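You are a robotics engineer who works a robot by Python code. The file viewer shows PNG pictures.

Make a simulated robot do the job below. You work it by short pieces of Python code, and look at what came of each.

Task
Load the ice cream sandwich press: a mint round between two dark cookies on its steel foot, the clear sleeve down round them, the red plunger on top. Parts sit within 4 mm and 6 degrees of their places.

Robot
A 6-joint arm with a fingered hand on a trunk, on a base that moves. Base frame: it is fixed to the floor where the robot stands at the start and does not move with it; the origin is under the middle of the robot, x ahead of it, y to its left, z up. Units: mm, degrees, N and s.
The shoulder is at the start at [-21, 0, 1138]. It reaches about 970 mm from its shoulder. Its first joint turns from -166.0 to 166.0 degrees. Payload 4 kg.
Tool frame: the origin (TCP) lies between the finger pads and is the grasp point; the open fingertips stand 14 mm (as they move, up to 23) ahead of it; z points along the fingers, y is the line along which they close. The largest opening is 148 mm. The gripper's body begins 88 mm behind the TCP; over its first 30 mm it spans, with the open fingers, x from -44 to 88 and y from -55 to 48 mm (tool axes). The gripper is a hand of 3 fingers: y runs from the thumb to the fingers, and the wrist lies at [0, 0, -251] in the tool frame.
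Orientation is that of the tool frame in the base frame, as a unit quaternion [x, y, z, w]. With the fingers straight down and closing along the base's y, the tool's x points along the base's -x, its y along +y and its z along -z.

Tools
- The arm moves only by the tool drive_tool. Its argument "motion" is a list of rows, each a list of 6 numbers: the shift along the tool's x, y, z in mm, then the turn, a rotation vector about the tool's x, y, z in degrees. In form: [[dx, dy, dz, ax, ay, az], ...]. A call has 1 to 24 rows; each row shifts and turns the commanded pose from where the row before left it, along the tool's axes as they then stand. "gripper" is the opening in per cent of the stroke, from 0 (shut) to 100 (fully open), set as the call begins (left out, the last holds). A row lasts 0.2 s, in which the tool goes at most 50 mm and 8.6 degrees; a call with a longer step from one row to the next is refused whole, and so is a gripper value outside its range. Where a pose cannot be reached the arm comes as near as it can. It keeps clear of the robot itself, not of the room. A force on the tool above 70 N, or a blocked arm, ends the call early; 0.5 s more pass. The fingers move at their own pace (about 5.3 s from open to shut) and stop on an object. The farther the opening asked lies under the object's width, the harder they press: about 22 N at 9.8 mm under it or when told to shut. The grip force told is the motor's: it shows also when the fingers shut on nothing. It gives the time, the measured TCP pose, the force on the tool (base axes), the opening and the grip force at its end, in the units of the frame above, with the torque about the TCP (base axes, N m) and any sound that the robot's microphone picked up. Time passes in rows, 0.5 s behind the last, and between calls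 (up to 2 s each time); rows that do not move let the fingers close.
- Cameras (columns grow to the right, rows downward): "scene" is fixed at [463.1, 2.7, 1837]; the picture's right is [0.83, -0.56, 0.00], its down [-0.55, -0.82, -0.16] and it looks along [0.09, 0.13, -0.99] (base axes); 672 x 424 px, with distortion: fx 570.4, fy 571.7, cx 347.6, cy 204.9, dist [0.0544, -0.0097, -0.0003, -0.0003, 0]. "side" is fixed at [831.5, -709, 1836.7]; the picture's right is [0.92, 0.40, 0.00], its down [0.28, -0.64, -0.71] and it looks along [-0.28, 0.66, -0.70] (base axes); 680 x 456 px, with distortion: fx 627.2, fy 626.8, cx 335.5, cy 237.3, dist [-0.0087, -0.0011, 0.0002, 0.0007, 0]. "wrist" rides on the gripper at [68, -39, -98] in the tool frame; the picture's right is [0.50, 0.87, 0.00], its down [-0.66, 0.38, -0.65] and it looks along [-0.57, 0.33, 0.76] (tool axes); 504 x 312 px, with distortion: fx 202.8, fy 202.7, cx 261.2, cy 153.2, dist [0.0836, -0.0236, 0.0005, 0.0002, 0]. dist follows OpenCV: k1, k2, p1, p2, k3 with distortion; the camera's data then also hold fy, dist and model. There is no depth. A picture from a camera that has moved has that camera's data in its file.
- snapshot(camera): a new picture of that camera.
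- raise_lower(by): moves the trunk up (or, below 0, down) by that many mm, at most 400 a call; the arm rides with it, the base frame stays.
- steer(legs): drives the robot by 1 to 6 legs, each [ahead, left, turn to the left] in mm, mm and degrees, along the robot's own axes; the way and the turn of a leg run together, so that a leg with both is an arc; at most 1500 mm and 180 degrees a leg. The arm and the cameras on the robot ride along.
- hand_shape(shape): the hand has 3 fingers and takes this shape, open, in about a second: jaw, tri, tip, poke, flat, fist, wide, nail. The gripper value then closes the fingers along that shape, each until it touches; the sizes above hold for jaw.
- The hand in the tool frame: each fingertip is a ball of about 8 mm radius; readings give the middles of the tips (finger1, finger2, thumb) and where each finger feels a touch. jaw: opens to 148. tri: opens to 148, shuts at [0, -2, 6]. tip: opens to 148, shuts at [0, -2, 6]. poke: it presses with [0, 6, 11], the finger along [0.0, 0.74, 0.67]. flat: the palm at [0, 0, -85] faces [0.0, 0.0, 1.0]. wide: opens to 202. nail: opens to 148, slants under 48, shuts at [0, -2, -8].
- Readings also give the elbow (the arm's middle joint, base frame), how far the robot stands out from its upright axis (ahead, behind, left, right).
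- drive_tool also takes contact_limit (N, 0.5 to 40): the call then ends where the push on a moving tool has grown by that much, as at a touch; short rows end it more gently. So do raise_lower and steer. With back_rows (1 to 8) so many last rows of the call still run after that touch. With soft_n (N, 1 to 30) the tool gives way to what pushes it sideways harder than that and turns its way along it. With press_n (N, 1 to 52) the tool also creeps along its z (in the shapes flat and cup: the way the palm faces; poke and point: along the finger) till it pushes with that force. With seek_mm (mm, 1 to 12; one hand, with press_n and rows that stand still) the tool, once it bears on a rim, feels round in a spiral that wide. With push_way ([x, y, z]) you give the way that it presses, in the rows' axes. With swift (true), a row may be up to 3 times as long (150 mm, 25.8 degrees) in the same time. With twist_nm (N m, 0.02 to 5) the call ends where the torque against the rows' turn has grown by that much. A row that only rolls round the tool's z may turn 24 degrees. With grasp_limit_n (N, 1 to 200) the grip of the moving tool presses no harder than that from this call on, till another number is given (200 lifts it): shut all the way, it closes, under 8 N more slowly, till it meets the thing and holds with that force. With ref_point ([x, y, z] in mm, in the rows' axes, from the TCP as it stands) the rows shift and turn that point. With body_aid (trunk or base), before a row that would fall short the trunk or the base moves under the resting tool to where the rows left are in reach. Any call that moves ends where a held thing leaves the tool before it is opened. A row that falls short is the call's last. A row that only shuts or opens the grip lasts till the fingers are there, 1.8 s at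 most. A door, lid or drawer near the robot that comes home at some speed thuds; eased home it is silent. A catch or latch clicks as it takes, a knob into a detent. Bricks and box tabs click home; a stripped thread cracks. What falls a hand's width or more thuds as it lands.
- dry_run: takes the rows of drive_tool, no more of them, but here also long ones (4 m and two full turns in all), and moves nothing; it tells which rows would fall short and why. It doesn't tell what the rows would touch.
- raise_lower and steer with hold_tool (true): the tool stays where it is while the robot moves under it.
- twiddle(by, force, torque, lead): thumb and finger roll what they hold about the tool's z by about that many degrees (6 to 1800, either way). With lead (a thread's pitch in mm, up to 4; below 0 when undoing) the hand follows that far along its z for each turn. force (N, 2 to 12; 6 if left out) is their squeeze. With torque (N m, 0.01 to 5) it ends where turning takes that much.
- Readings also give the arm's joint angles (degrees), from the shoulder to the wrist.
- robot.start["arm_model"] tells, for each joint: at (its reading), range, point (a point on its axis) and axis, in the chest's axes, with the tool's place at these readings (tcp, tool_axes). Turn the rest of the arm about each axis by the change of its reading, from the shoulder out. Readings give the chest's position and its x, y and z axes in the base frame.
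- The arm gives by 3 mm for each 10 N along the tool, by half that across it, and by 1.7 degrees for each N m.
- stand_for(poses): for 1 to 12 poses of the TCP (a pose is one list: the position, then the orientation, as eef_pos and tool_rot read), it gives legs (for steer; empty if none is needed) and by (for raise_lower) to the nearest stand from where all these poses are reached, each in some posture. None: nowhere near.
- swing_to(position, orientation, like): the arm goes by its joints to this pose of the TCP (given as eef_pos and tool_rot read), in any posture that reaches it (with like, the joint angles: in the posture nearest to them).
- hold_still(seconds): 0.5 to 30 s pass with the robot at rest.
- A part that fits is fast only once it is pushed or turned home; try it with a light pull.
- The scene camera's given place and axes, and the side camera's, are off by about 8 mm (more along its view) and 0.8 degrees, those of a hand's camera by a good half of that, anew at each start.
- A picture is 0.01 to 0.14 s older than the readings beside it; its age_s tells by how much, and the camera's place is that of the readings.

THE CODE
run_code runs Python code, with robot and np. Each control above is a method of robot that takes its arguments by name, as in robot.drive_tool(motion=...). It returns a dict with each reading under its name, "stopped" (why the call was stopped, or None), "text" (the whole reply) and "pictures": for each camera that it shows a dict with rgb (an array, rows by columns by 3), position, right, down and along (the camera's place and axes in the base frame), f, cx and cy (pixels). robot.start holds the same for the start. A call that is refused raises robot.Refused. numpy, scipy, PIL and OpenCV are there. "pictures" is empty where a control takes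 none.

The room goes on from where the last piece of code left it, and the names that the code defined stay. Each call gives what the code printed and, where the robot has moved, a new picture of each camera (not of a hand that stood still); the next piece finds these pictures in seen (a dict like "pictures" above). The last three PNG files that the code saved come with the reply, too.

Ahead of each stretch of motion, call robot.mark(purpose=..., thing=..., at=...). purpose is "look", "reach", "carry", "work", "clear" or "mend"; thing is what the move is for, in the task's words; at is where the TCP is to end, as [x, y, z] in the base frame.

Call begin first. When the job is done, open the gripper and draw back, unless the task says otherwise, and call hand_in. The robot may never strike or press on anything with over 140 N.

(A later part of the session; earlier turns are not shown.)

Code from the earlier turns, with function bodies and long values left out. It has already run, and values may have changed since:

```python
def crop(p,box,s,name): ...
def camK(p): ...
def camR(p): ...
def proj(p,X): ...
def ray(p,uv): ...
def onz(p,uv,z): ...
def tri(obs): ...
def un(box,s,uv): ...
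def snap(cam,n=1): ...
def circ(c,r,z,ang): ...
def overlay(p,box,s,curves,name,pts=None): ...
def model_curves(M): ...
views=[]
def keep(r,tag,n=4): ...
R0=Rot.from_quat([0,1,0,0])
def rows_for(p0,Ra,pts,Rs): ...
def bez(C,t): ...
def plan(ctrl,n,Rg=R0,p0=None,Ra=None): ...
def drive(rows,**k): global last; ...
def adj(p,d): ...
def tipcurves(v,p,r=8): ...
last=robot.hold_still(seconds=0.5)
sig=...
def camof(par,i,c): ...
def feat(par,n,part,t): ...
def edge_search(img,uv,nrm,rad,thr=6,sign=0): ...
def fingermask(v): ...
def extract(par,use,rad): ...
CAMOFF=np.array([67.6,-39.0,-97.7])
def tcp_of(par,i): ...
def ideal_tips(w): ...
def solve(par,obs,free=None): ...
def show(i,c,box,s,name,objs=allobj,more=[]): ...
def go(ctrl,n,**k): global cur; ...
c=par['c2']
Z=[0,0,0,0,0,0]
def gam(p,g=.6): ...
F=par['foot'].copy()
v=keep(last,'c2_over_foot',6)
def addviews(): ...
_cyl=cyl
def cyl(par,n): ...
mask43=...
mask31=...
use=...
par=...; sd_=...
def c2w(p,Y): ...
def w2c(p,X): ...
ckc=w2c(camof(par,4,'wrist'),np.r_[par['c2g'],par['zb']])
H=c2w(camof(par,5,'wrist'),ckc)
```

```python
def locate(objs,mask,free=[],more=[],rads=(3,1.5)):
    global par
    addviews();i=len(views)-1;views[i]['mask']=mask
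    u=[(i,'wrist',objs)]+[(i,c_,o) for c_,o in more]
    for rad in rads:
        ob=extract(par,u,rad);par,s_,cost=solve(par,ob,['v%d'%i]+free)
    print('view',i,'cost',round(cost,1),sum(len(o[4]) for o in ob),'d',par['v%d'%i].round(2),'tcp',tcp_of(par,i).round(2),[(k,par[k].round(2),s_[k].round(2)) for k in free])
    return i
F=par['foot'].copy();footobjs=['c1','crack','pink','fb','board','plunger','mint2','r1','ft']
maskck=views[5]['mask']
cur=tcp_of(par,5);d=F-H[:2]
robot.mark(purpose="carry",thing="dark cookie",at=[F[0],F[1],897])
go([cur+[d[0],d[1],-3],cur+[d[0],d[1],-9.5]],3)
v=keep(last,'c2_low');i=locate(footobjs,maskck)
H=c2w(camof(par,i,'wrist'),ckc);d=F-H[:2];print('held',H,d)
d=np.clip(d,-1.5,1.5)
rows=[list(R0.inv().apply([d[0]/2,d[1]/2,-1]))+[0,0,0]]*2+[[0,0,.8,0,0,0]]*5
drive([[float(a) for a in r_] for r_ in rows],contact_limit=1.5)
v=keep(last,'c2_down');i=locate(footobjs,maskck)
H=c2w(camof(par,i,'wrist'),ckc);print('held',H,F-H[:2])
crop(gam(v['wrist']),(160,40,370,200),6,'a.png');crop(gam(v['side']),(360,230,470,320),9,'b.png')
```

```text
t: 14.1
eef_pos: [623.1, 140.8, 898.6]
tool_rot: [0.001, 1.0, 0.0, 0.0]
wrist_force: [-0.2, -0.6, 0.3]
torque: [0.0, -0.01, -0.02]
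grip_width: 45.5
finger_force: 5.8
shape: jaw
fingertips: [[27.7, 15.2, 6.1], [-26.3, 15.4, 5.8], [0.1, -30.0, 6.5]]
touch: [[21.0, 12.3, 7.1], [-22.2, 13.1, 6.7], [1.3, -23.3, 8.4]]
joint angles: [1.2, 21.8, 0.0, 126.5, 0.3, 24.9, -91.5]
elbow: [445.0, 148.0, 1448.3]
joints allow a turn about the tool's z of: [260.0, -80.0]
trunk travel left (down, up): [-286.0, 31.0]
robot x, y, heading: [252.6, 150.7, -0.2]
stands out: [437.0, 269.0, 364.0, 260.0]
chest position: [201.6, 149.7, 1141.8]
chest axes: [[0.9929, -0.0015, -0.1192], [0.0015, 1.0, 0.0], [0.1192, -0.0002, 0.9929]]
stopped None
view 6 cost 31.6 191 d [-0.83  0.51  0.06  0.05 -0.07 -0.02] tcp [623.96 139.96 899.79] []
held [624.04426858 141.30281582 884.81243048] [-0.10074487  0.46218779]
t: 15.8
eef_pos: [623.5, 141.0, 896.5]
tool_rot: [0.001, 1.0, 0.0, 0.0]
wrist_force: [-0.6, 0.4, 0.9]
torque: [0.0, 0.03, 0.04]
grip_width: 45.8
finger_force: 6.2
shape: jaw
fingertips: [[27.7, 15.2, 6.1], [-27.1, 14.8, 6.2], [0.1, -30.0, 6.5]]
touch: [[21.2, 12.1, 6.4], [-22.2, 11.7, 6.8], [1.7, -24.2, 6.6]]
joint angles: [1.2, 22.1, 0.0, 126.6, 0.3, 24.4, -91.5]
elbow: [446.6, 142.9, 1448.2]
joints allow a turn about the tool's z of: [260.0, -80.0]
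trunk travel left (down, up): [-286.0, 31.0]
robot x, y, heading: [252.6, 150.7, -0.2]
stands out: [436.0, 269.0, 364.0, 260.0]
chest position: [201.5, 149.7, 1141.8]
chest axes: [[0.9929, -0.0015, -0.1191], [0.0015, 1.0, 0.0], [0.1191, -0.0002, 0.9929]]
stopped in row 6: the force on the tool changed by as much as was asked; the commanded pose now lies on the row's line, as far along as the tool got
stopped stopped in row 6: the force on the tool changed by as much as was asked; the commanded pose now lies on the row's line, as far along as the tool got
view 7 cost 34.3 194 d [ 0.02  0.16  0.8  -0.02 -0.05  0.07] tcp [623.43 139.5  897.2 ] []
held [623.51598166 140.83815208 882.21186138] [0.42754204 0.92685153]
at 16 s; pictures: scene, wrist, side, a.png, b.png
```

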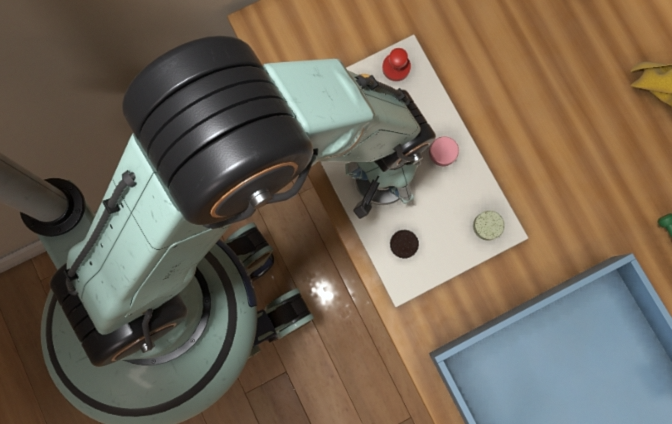

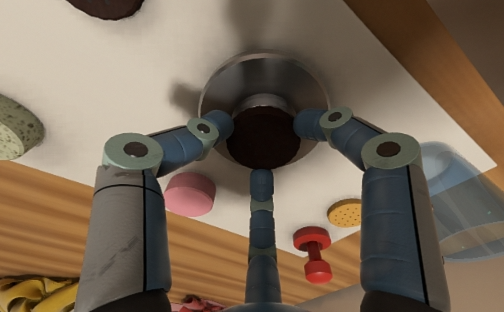

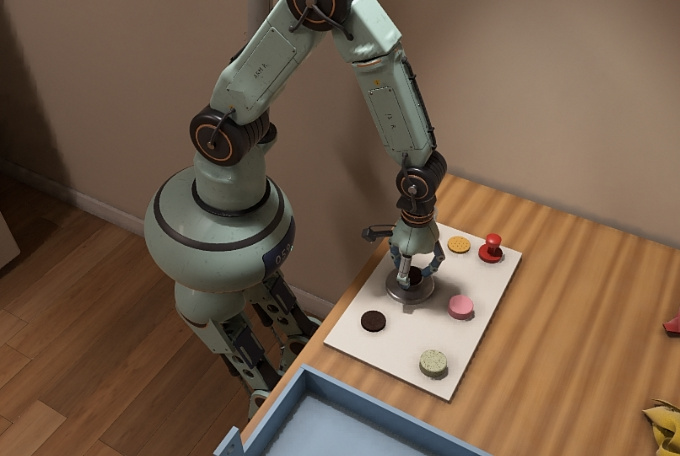

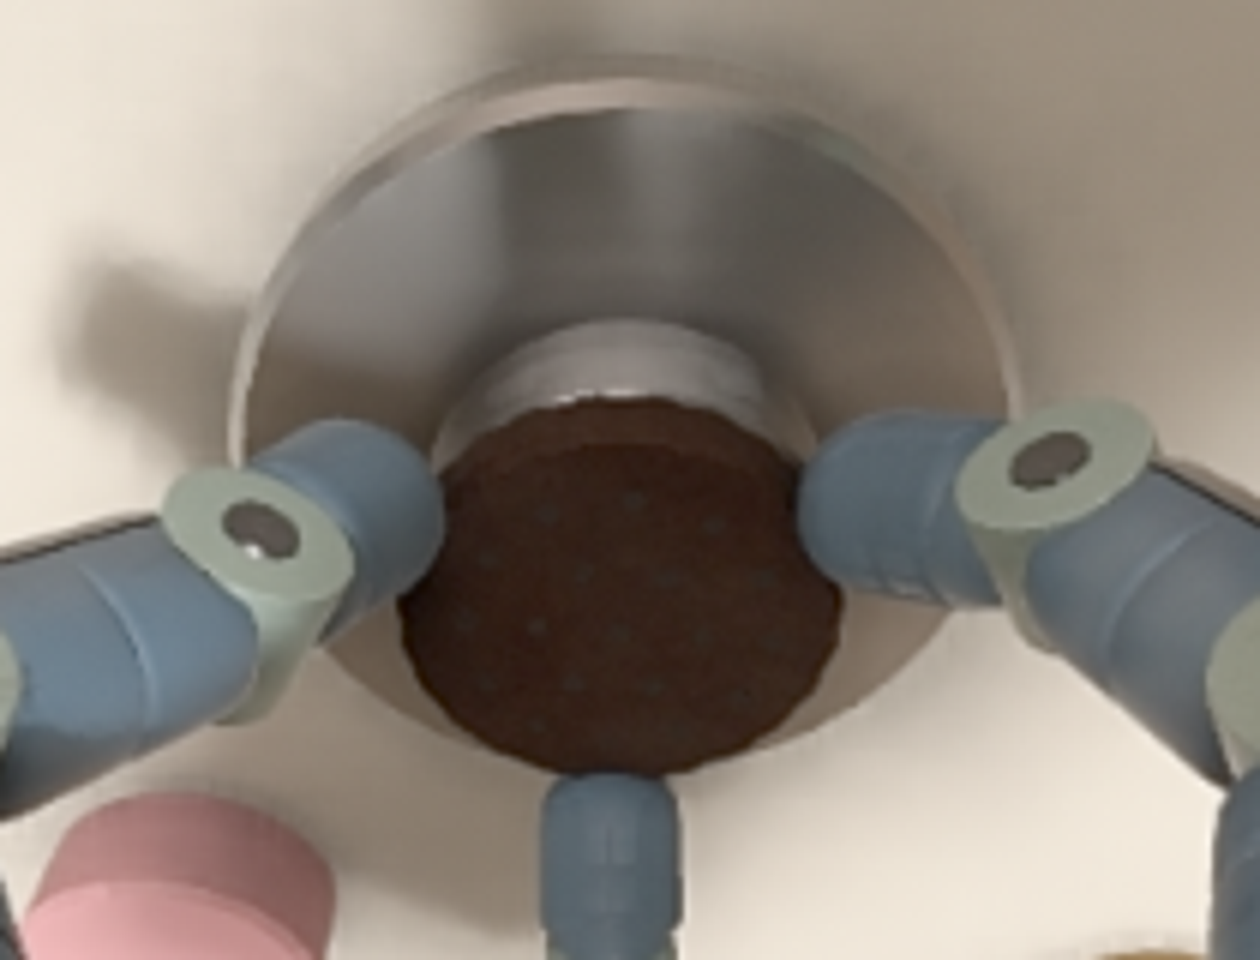

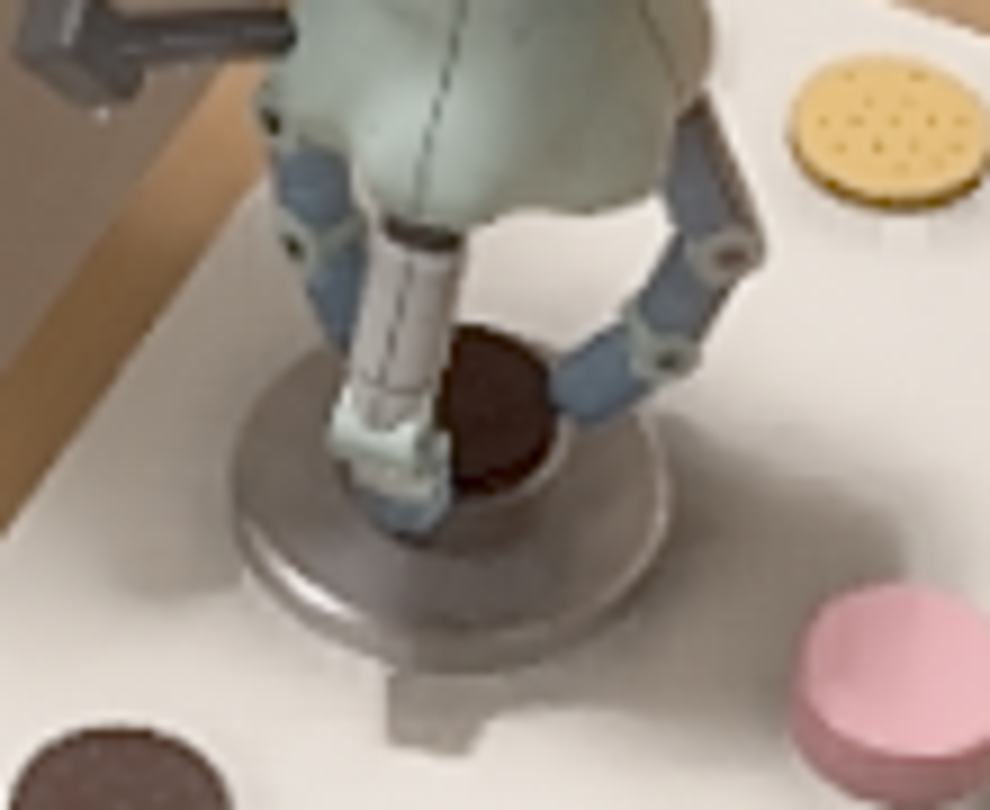

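```python
_cyl2=cyl
def cyl(par,n):
    z=par['zb'][0]+30
    if n=='s1': return par[n],par['ck'][0],z,z+8
    if n=='s2': return par[n],par['ice'][0],z+8,z+28
    if n=='s3': return par[n],par['ck'][0],z+28,z+36
    return _cyl2(par,n)
par['s1']=H[:2].copy()
def fitobj(i,n,mask,cams=('wrist',),rads=(3,1.5)):
    global par
    m0=views[i].get('mask');views[i]['mask']=mask
    for rad in rads:
        ob=extract(par,[(i,c_,[n]) for c_ in cams],rad);par,s_,cost=solve(par,ob,[n])
    views[i]['mask']=m0
    print(n,par[n].round(2),s_[n].round(2),sum(len(o[4]) for o in ob),'off foot',(par[n][:2]-par['foot']).round(2));return par[n]
d=F-fitobj(7,'s1',mask31)
if np.linalg.norm(d)>.6:
    d=np.clip(d,-1.5,1.5)
    drive([[float(a) for a in R0.inv().apply([d[0]/2,d[1]/2,0.05])]+[0,0,0]]*2)
    v=keep(last,'c2_down2');i=locate(footobjs,maskck);fitobj(i,'s1',mask31)
    crop(gam(v['wrist']),(160,40,370,200),6,'a.png')
```

```text
s1 [623.39 140.49] [0.14 0.17] 21 off foot [-0.55 -1.28]
t: 16.4
eef_pos: [623.5, 141.7, 897.9]
tool_rot: [0.001, 1.0, 0.0, 0.0]
wrist_force: [0.0, -0.2, 0.0]
torque: [-0.04, -0.01, 0.01]
grip_width: 45.1
finger_force: 5.8
shape: jaw
fingertips: [[27.7, 15.2, 6.1], [-27.1, 14.8, 6.2], [0.1, -30.0, 6.5]]
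touch: [[21.5, 12.1, 6.3], [-21.7, 12.0, 7.4], [0.8, -24.5, 7.8]]
joint angles: [1.0, 22.1, 0.0, 126.5, 0.2, 24.5, -91.2]
elbow: [444.4, 146.9, 1445.7]
joints allow a turn about the tool's z of: [260.0, -80.0]
trunk travel left (down, up): [-286.0, 31.0]
robot x, y, heading: [252.6, 150.7, -0.2]
stands out: [437.0, 269.0, 364.0, 260.0]
chest position: [201.5, 149.7, 1141.8]
chest axes: [[0.9929, -0.0015, -0.1192], [0.0015, 1.0, 0.0], [0.1192, -0.0002, 0.9929]]
stopped None
view 8 cost 31.1 192 d [-0.22  0.29 -0.11  0.01 -0.06  0.04] tcp [623.92 141.05 897.58] []
s1 [623.86 142.05] [0.14 0.16] 22 off foot [-0.09  0.28]
at 16 s; pictures: scene, wrist, side, a.png
```

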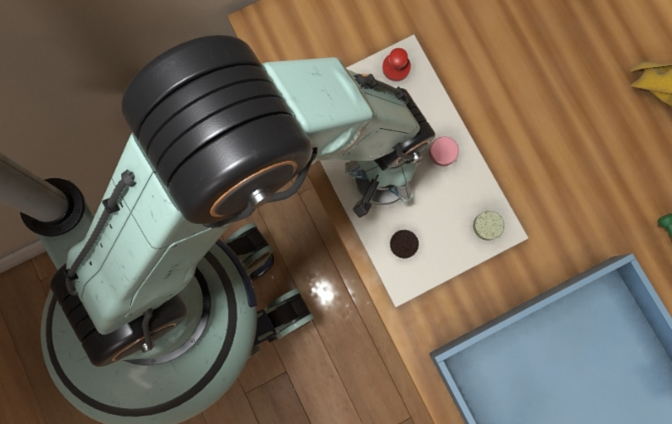

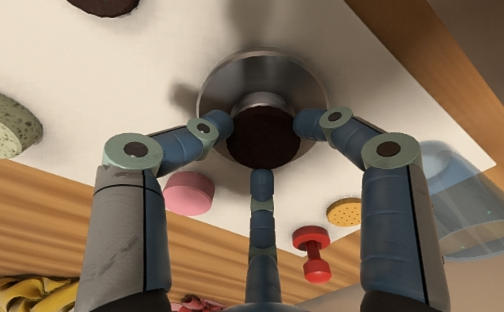

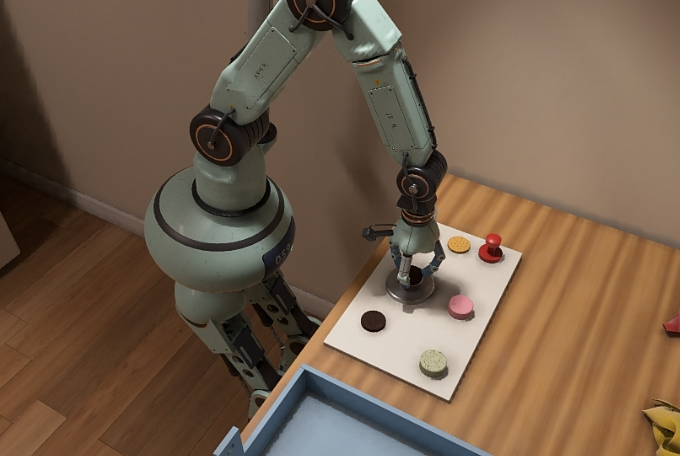

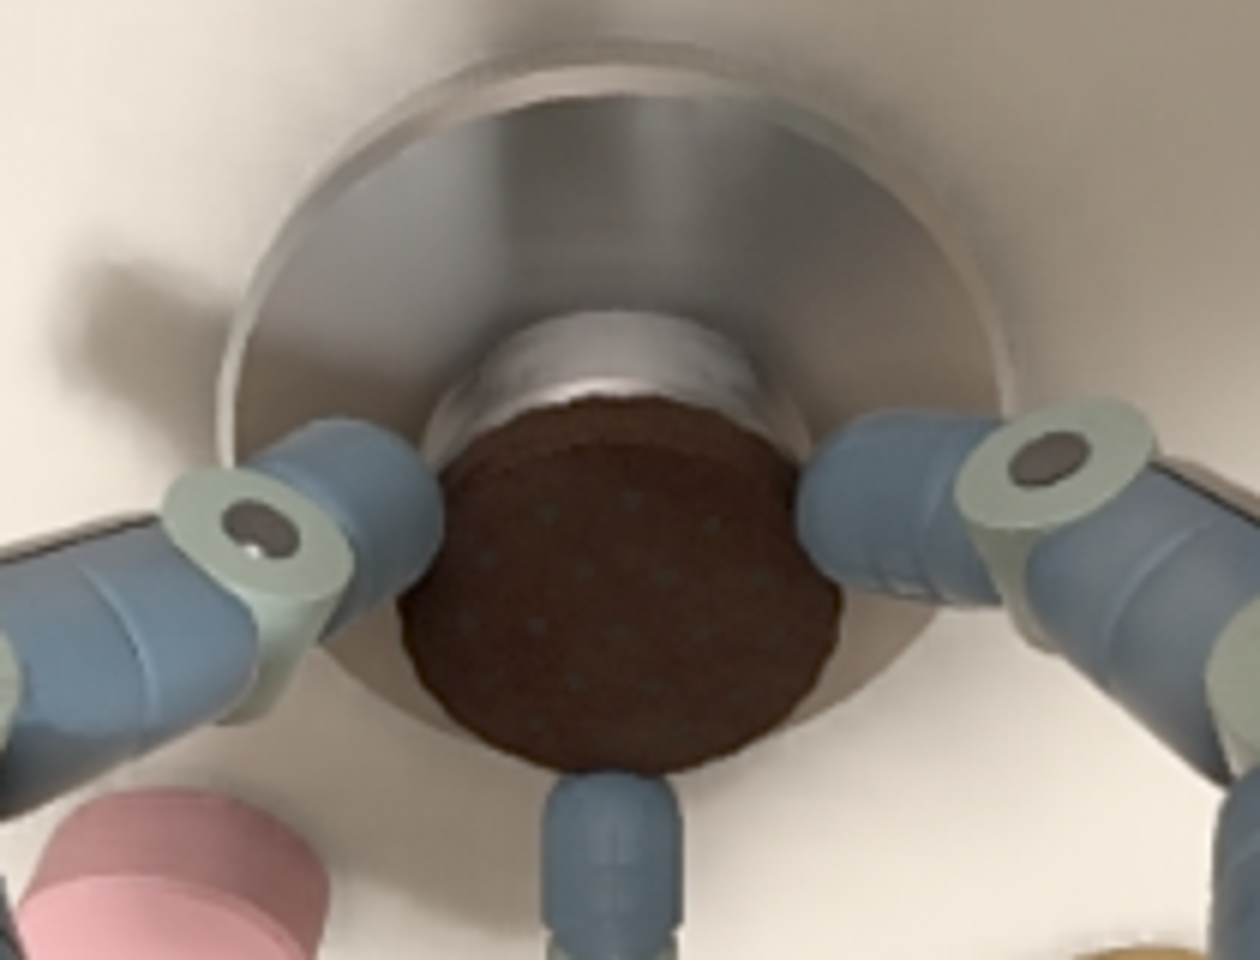

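```python
cur=tcp_of(par,len(views)-1)
robot.mark(purpose="clear",thing="dark cookie",at=list(map(float,cur)))
drive([Z],gripper=45)
v=keep(last,'c2_free');i=locate(footobjs,mask43+maskck[-1:]);fitobj(i,'s1',mask43)
crop(gam(v['wrist']),(160,40,370,200),6,'a.png')
cur=tcp_of(par,i);m=par['mint2'].copy()
robot.mark(purpose="reach",thing="mint round",at=[m[0],m[1],871])
go([[cur[0],cur[1],965],[cur[0],cur[1],955],[m[0],m[1],960],[m[0],m[1],900]],10)
v=keep(last,'over_mint')
i=locate(['pink','fb','board','mint2','c1'],mask43,free=['mint2'])
show(i,'wrist',(0,0,504,290),3,'b.png',['c1','pink','fb','board','mint2','s1'])
show(i,'side',(370,250,450,320),12,'c.png',['s1','fb'])
```

```text
t: 17.4
eef_pos: [623.5, 141.8, 897.7]
tool_rot: [0.001, 1.0, 0.0, 0.0]
wrist_force: [-0.2, -0.2, 0.3]
mean force: [-0.12, -0.08, 0.33]
torque: [0.03, 0.02, 0.0]
grip_width: 65.6
finger_force: 0.0
shape: jaw
fingertips: [[35.6, 19.8, 5.3], [-36.4, 20.4, 6.2], [0.3, -40.9, 5.8]]
joint angles: [1.0, 22.1, 0.0, 126.5, 0.3, 24.5, -91.2]
elbow: [444.4, 146.9, 1445.7]
joints allow a turn about the tool's z of: [260.0, -80.0]
trunk travel left (down, up): [-286.0, 31.0]
robot x, y, heading: [252.6, 150.7, -0.2]
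stands out: [441.0, 269.0, 364.0, 260.0]
chest position: [201.6, 149.7, 1141.8]
chest axes: [[0.9929, -0.0015, -0.1192], [0.0015, 1.0, 0.0], [0.1192, -0.0002, 0.9929]]
stopped None
view 9 cost 34.9 205 d [-0.07  0.31 -0.04  0.02 -0.04  0.04] tcp [623.89 141.11 897.33] []
s1 [623.58 142.  ] [0.13 0.13] 37 off foot [-0.36  0.24]
t: 19.8
eef_pos: [726.0, -27.8, 900.5]
tool_rot: [0.001, 1.0, 0.001, -0.001]
wrist_force: [-0.4, 0.9, -0.7]
torque: [0.01, -0.03, 0.03]
grip_width: 65.9
finger_force: 0.0
shape: jaw
fingertips: [[35.6, 19.8, 5.3], [-36.4, 20.4, 6.2], [0.3, -40.9, 5.8]]
joint angles: [19.9, 34.9, 0.0, 99.0, 3.7, 39.8, -112.6]
elbow: [491.9, 62.2, 1392.2]
joints allow a turn about the tool's z of: [280.0, -60.0]
trunk travel left (down, up): [-286.0, 31.0]
robot x, y, heading: [252.6, 150.7, -0.2]
stands out: [544.0, 269.0, 364.0, 260.0]
chest position: [201.7, 149.7, 1141.9]
chest axes: [[0.9929, -0.0015, -0.1193], [0.0015, 1.0, 0.0], [0.1193, -0.0002, 0.9929]]
stopped None
view 10 cost 25.0 82 d [-0.67 -0.23  0.37  0.01  0.05  0.01] tcp [725.48 -27.89 901.22] [('mint2', array([726.98, -28.72]), array([0.28, 0.2 ]))]
at 20 s; pictures: scene, wrist, side, a.png, b.png, c.png
```

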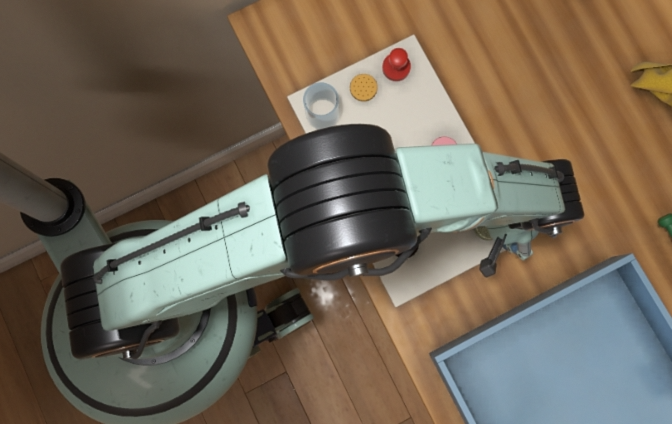

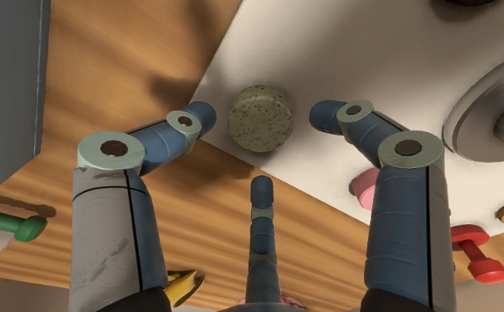

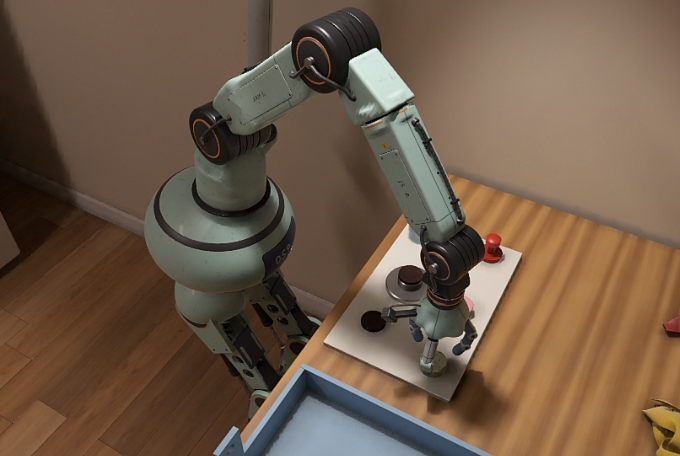

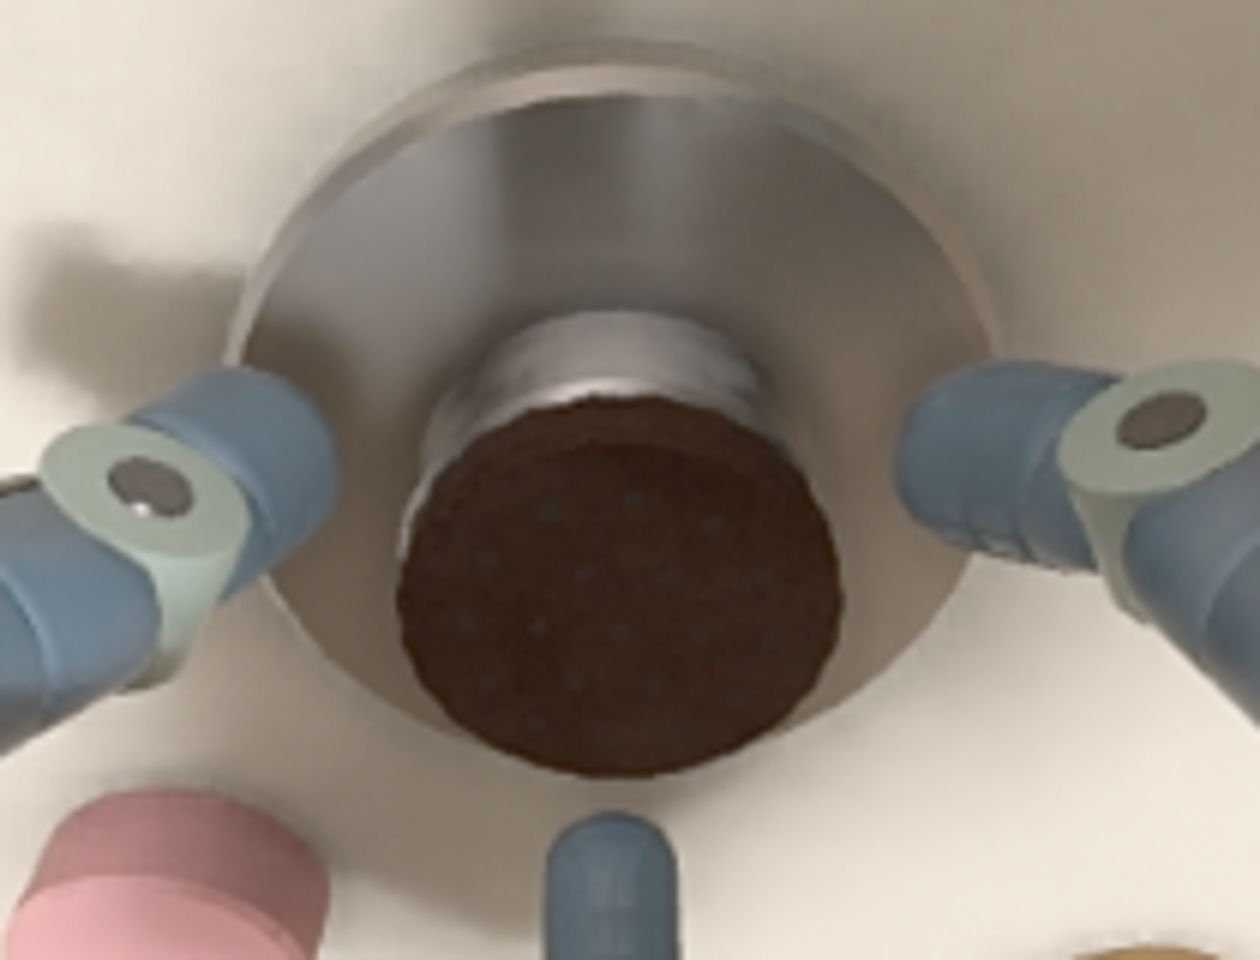

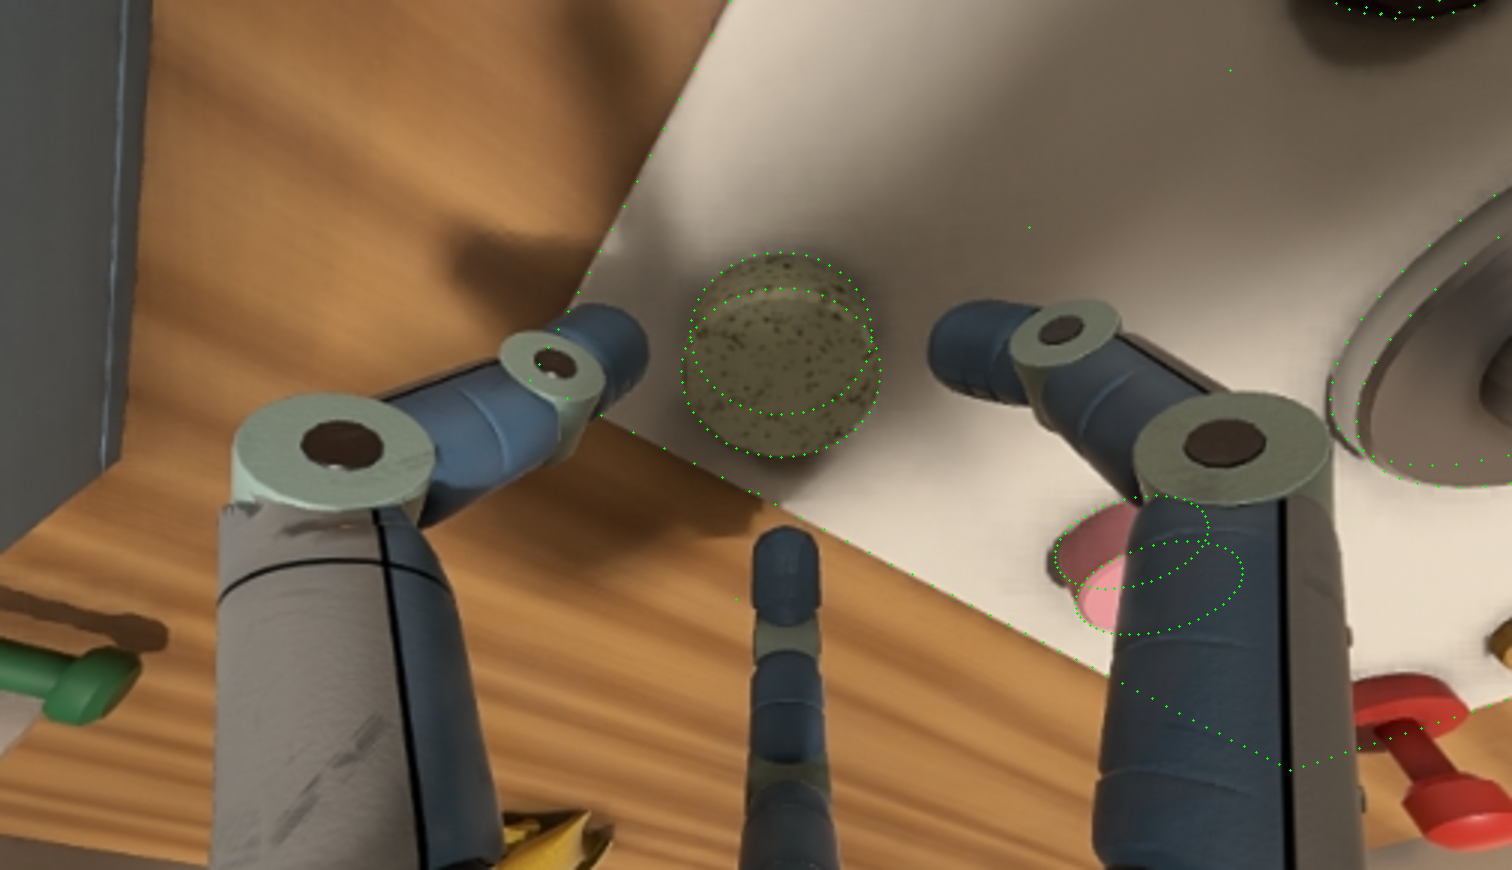

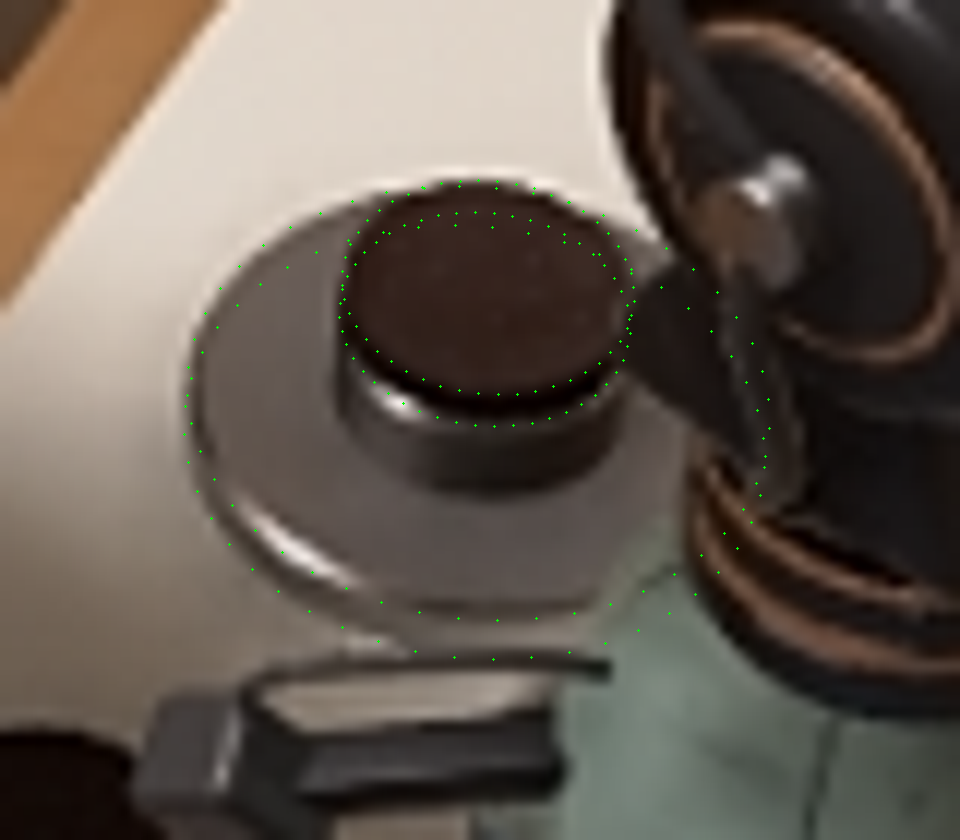

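```python
GO=np.array([-0.2,1.0])
cur=tcp_of(par,len(views)-1);m=par['mint2']-GO
robot.mark(purpose="reach",thing="mint round",at=[m[0],m[1],870.5])
go([[m[0],m[1],890],[m[0],m[1],870.5]],4)
drive([Z],gripper=0,grasp_limit_n=6)
v=keep(last,'grip_mint')
par['h_ice']=np.r_[par['mint2'],par['zb']]
_cyl3=cyl
def cyl(par,n):
    zb=par['zb'][0]
    if n=='mg': return par[n],par['ice'][0],zb,zb+par['ice'][1]
    if n=='c1g': return par[n],par['ck'][0],zb,zb+par['ck'][1]
    return _cyl3(par,n)
del par['h_ice'];par['mg']=par['mint2'].copy()
i=locate(['pink','fb','board','mg','c1','plunger'],mask31,free=['mg']);ig=i
mc=w2c(camof(par,i,'wrist'),np.r_[par['mg'],par['zb']])
show(i,'wrist',(0,0,504,290),3,'b.png',['pink','fb','board','mg','plunger'])
```

```text
t: 21.0
eef_pos: [726.3, -28.2, 871.5]
tool_rot: [0.001, 1.0, 0.0, 0.0]
wrist_force: [0.1, -0.3, 0.6]
torque: [-0.03, 0.03, 0.02]
grip_width: 65.9
finger_force: 0.0
shape: jaw
fingertips: [[35.6, 19.8, 5.3], [-36.4, 20.4, 6.2], [0.3, -40.9, 5.8]]
joint angles: [19.9, 38.3, 0.0, 98.5, 3.9, 36.8, -112.9]
elbow: [506.1, 60.5, 1379.1]
joints allow a turn about the tool's z of: [280.0, -60.0]
trunk travel left (down, up): [-286.0, 31.0]
robot x, y, heading: [252.6, 150.7, -0.2]
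stands out: [545.0, 269.0, 364.0, 260.0]
chest position: [201.5, 149.7, 1141.9]
chest axes: [[0.9929, -0.0015, -0.1191], [0.0015, 1.0, 0.0], [0.1191, -0.0002, 0.9929]]
stopped None
t: 22.3
eef_pos: [726.3, -28.3, 871.3]
tool_rot: [0.001, 1.0, 0.0, 0.0]
wrist_force: [0.0, -0.2, 0.9]
mean force: [-0.14, -0.04, 0.03]
torque: [0.01, -0.02, 0.01]
grip_width: 44.8
finger_force: 4.8
shape: jaw
fingertips: [[28.2, 15.1, 5.2], [-26.2, 13.6, 6.1], [0.3, -29.2, 6.1]]
touch: [[22.4, 12.7, 5.8], [-20.0, 11.8, 5.6], [0.1, -23.2, 6.2]]
joint angles: [19.9, 38.3, 0.0, 98.5, 3.9, 36.8, -112.9]
elbow: [507.2, 58.4, 1376.8]
joints allow a turn about the tool's z of: [280.0, -60.0]
trunk travel left (down, up): [-286.0, 31.0]
robot x, y, heading: [252.6, 150.7, -0.2]
stands out: [540.0, 269.0, 364.0, 260.0]
chest position: [201.6, 149.7, 1141.8]
chest axes: [[0.9929, -0.0015, -0.1192], [0.0015, 1.0, 0.0], [0.1192, -0.0002, 0.9929]]
stopped None
view 11 cost 21.7 75 d [-0.19 -0.36 -1.48  0.    0.   -0.04] tcp [727.8  -30.42 872.08] [('mg', array([726.51, -28.7 ]), array([0.26, 0.18]))]
at 22 s; pictures: scene, wrist, side, b.png
```

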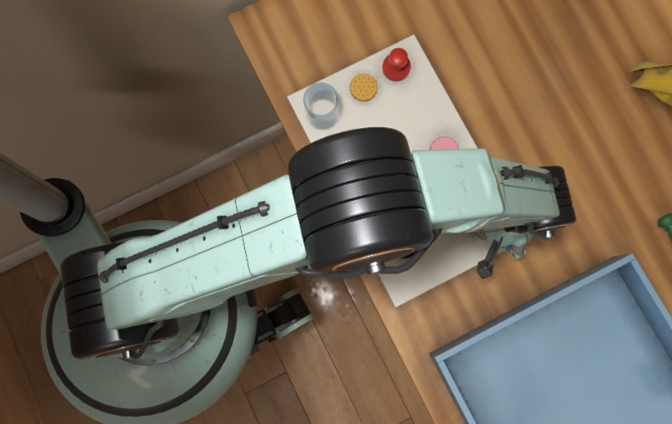

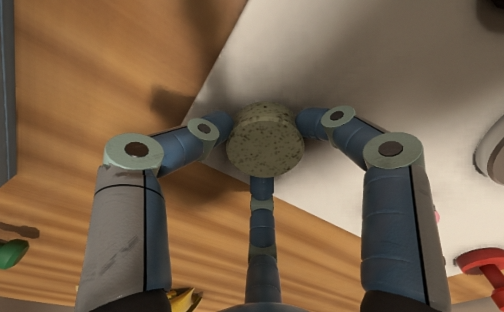

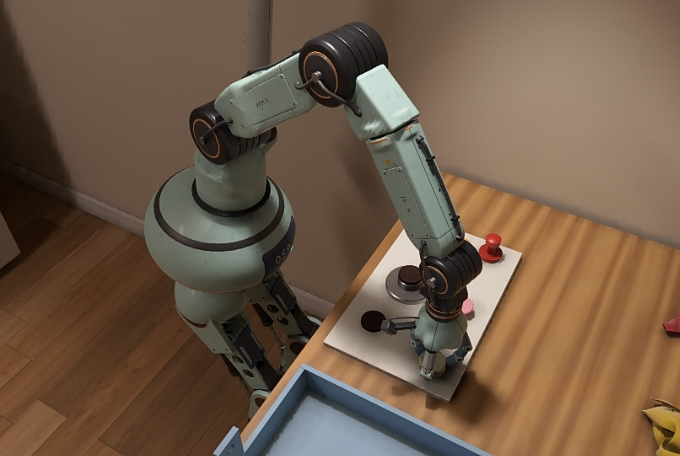

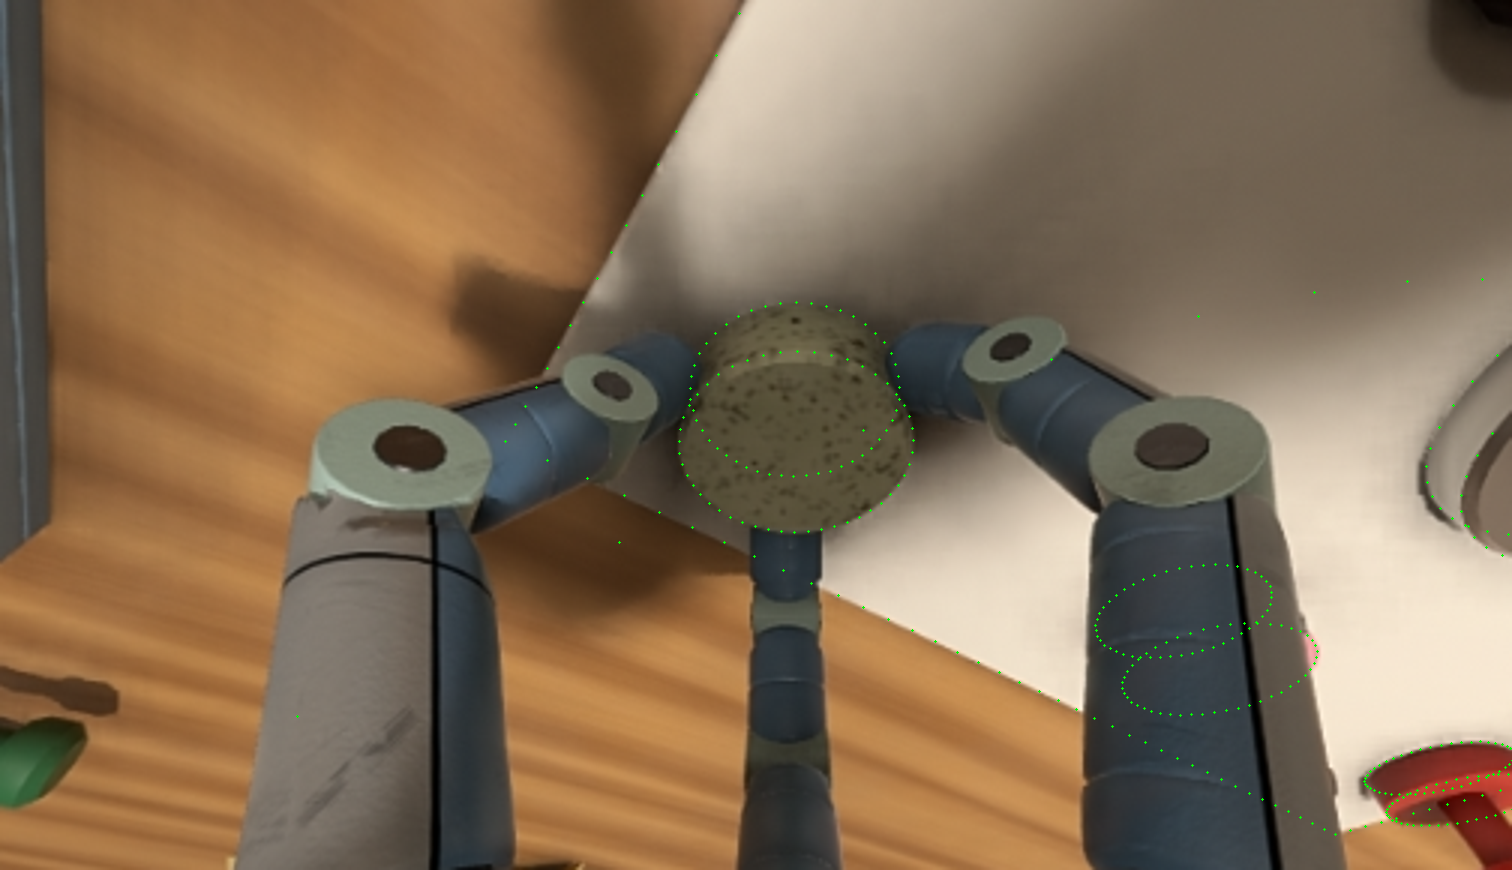

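```python
cur=tcp_of(par,ig);off=np.r_[par['mg'],par['zb']]-cur;print(off)
T=np.r_[F,par['zb'][0]+38]-off
robot.mark(purpose="carry",thing="mint round",at=list(map(float,T)))
go([[cur[0],cur[1],945],[(cur[0]+T[0])/2,(cur[1]+T[1])/2,950],[T[0],T[1],965],T+[0,0,7]],12)
v=keep(last,'mint_over',6)
maskm=mask31+[[(222,150),(228,112),(245,100),(265,97),(285,101),(300,115),(309,150),(300,182),(228,182)]]
footobjs=['c1','crack','pink','fb','board','plunger','r1','ft']
i=locate(footobjs,maskm)
H=c2w(camof(par,i,'wrist'),mc);print('held',H,F-H[:2])
par['h_ice']=H.copy();fitobj(i,'h_ice',mask31)
show(i,'wrist',(180,30,350,190),7,'a.png',['r1','h_ice','s1'])
show(i,'side',(370,230,450,320),11,'b.png',['fb','h_ice','s1'])
del par['h_ice']
```

```text
[ -1.2914753    1.71639989 -19.68834176]
t: 25.1
eef_pos: [626.1, 139.8, 913.0]
tool_rot: [0.001, 1.0, 0.0, 0.0]
wrist_force: [0.6, 1.0, -0.2]
torque: [0.01, -0.03, 0.02]
grip_width: 44.7
finger_force: 6.2
shape: jaw
fingertips: [[27.9, 15.7, 4.4], [-24.7, 14.6, 6.5], [0.3, -29.2, 6.1]]
touch: [[22.6, 13.8, 5.1], [-19.9, 12.6, 5.6], [-0.2, -22.9, 5.8]]
joint angles: [1.2, 20.1, 0.0, 125.9, 0.2, 27.1, -91.4]
elbow: [431.7, 146.1, 1456.8]
joints allow a turn about the tool's z of: [260.0, -80.0]
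trunk travel left (down, up): [-286.0, 31.0]
robot x, y, heading: [252.6, 150.7, -0.2]
stands out: [438.0, 269.0, 364.0, 260.0]
chest position: [201.7, 149.7, 1141.9]
chest axes: [[0.9929, -0.0015, -0.1193], [0.0015, 1.0, 0.0], [0.1193, -0.0002, 0.9929]]
stopped None
view 12 cost 31.7 180 d [-1.02 -0.15 -0.28  0.03  0.02  0.08] tcp [626.23 139.43 913.22] []
held [625.02938082 141.19971665 893.60136584] [-1.08585711  0.56528697]
h_ice [625.19 141.61 893.74] [0.2  0.16 0.32] 24 off foot [ 1.24 -0.15]
at 25 s; pictures: scene, wrist, side, a.png, b.png
```

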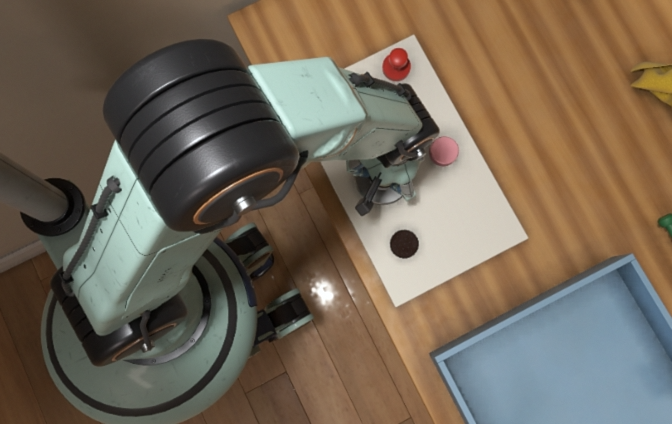

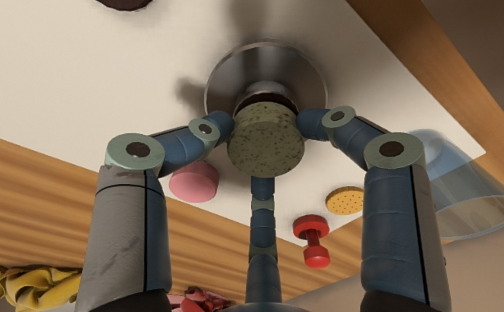

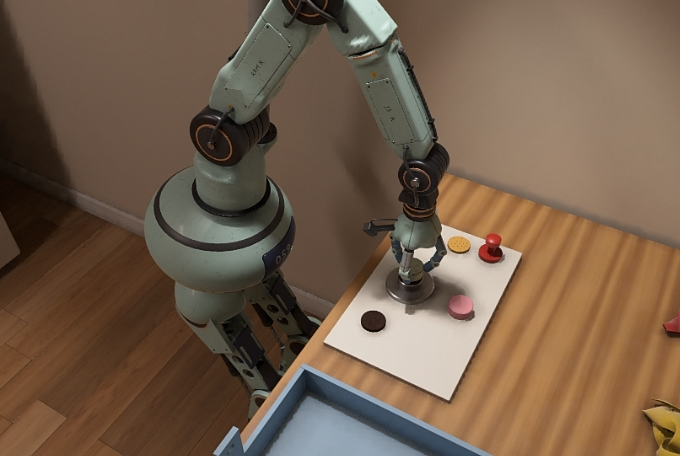

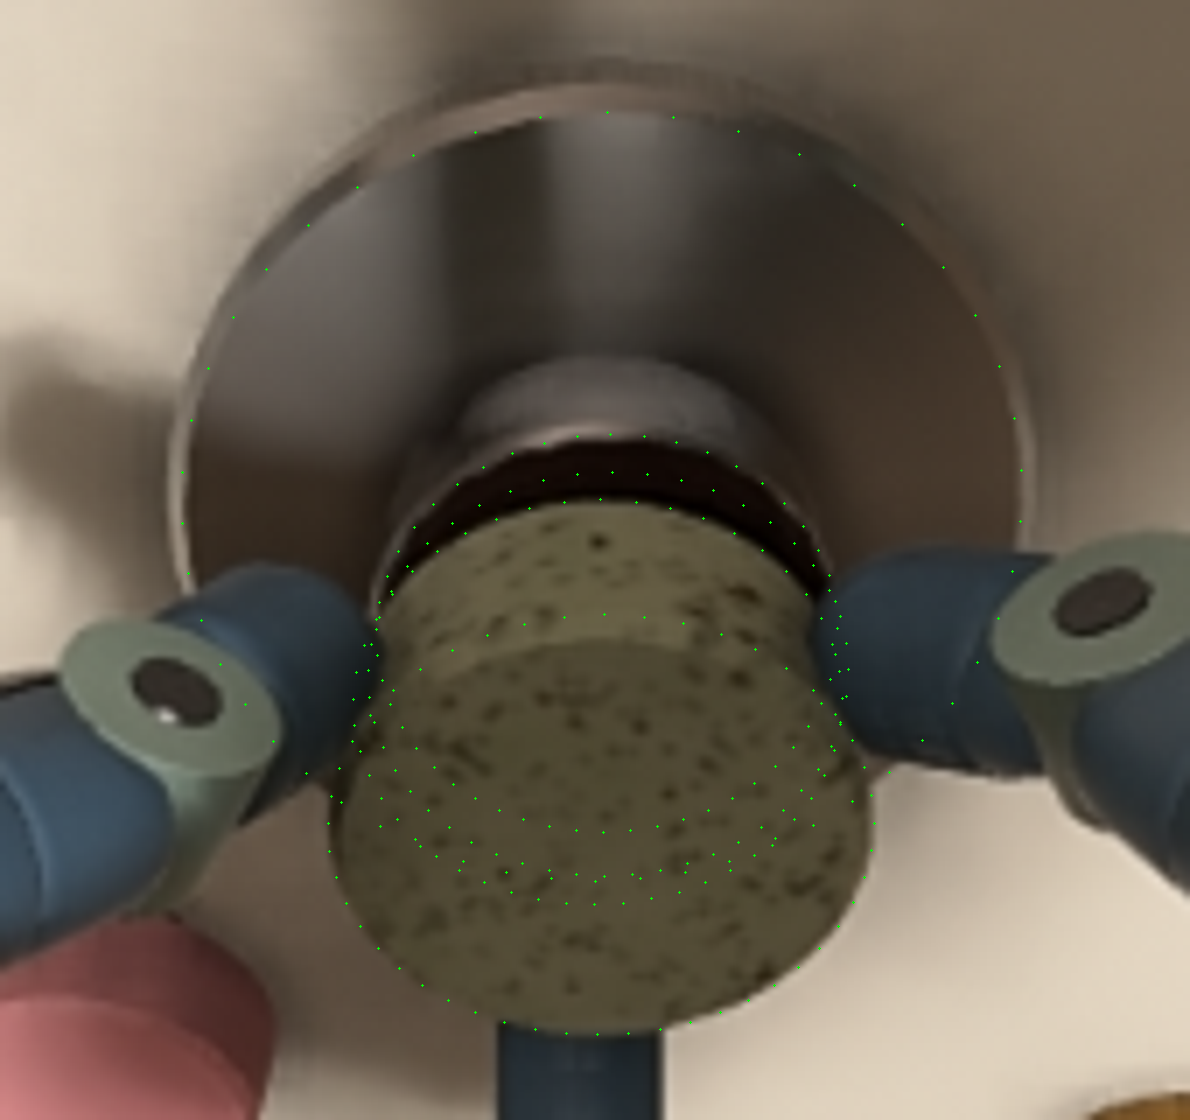

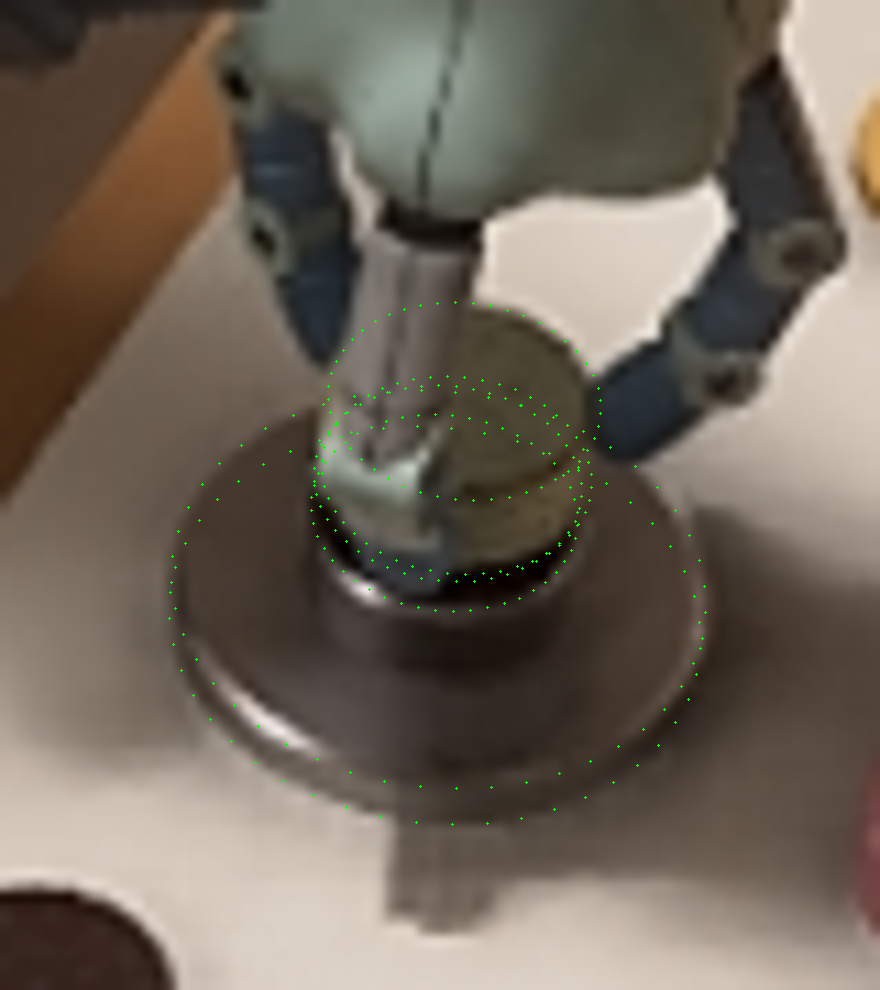

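```python
def wrow(d): return [float(a) for a in R0.inv().apply(d)]+[0,0,0]
mc=w2c(camof(par,i,'wrist'),[625.15,141.55,893.7])
drive([wrow([-.6,.1,-.6])]*2,contact_limit=2)
v=keep(last,'mint_low');i=locate(footobjs,maskm)
H=c2w(camof(par,i,'wrist'),mc);d=np.clip(F-H[:2],-1.5,1.5);print('held',H,d)
drive([wrow([d[0],d[1],-.5])]+[wrow([0,0,-.8])]*7,contact_limit=1.5)
v=keep(last,'mint_down');i=locate(footobjs,maskm)
H=c2w(camof(par,i,'wrist'),mc);print('held',H,F-H[:2])
par['s2']=H[:2].copy();fitobj(i,'s2',mask31)
crop(gam(v['wrist']),(160,40,370,200),6,'a.png');crop(gam(v['side']),(360,230,470,320),9,'b.png')
```

```text
t: 25.7
eef_pos: [625.8, 140.6, 913.9]
tool_rot: [0.001, 1.0, 0.0, 0.0]
wrist_force: [-0.6, 0.4, -0.6]
torque: [-0.01, -0.03, 0.0]
grip_width: 44.7
finger_force: 6.0
shape: jaw
fingertips: [[27.9, 15.7, 4.4], [-24.7, 14.6, 6.5], [0.3, -29.2, 6.1]]
touch: [[21.9, 13.7, 5.0], [-20.5, 13.0, 5.8], [-0.2, -22.8, 5.9]]
joint angles: [1.2, 20.0, 0.0, 126.1, 0.3, 27.0, -91.4]
elbow: [435.0, 143.1, 1455.2]
joints allow a turn about the tool's z of: [260.0, -80.0]
trunk travel left (down, up): [-286.0, 31.0]
robot x, y, heading: [252.6, 150.7, -0.2]
stands out: [437.0, 269.0, 364.0, 260.0]
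chest position: [201.6, 149.7, 1141.9]
chest axes: [[0.9929, -0.0015, -0.1192], [0.0015, 1.0, 0.0], [0.1192, -0.0002, 0.9929]]
stopped None
view 13 cost 33.1 183 d [ 0.17 -0.62  0.57  0.03  0.    0.  ] tcp [625.51 139.77 913.46] []
held [624.39354236 141.92583009 893.93457293] [-0.45001865 -0.16082647]
t: 27.6
eef_pos: [624.7, 139.9, 908.3]
tool_rot: [0.001, 1.0, 0.0, 0.0]
wrist_force: [-0.3, -0.4, 1.1]
torque: [0.0, -0.03, 0.01]
grip_width: 45.3
finger_force: 5.7
shape: jaw
fingertips: [[26.4, 17.6, 6.3], [-25.3, 16.3, 6.7], [0.5, -28.8, 5.1]]
touch: [[21.3, 15.8, 6.0], [-18.6, 13.7, 6.1], [-0.1, -23.5, 4.4]]
joint angles: [1.3, 20.8, 0.0, 126.2, 0.4, 26.2, -91.6]
elbow: [436.5, 145.6, 1451.0]
joints allow a turn about the tool's z of: [260.0, -80.0]
trunk travel left (down, up): [-286.0, 31.0]
robot x, y, heading: [252.6, 150.7, -0.2]
stands out: [437.0, 269.0, 364.0, 260.0]
chest position: [201.6, 149.7, 1141.9]
chest axes: [[0.9929, -0.0015, -0.1192], [0.0015, 1.0, 0.0], [0.1192, -0.0002, 0.9929]]
stopped None
view 14 cost 32.9 175 d [-0.84 -0.35 -0.56 -0.01  0.07 -0.02] tcp [625.05 138.93 907.79] []
held [623.97203243 141.14755606 888.30402983] [-0.02850873  0.61744755]
s2 [623.93 141.3 ] [0.13 0.11] 25 off foot [-0.01 -0.46]
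at 28 s; pictures: scene, wrist, side, a.png, b.png
```

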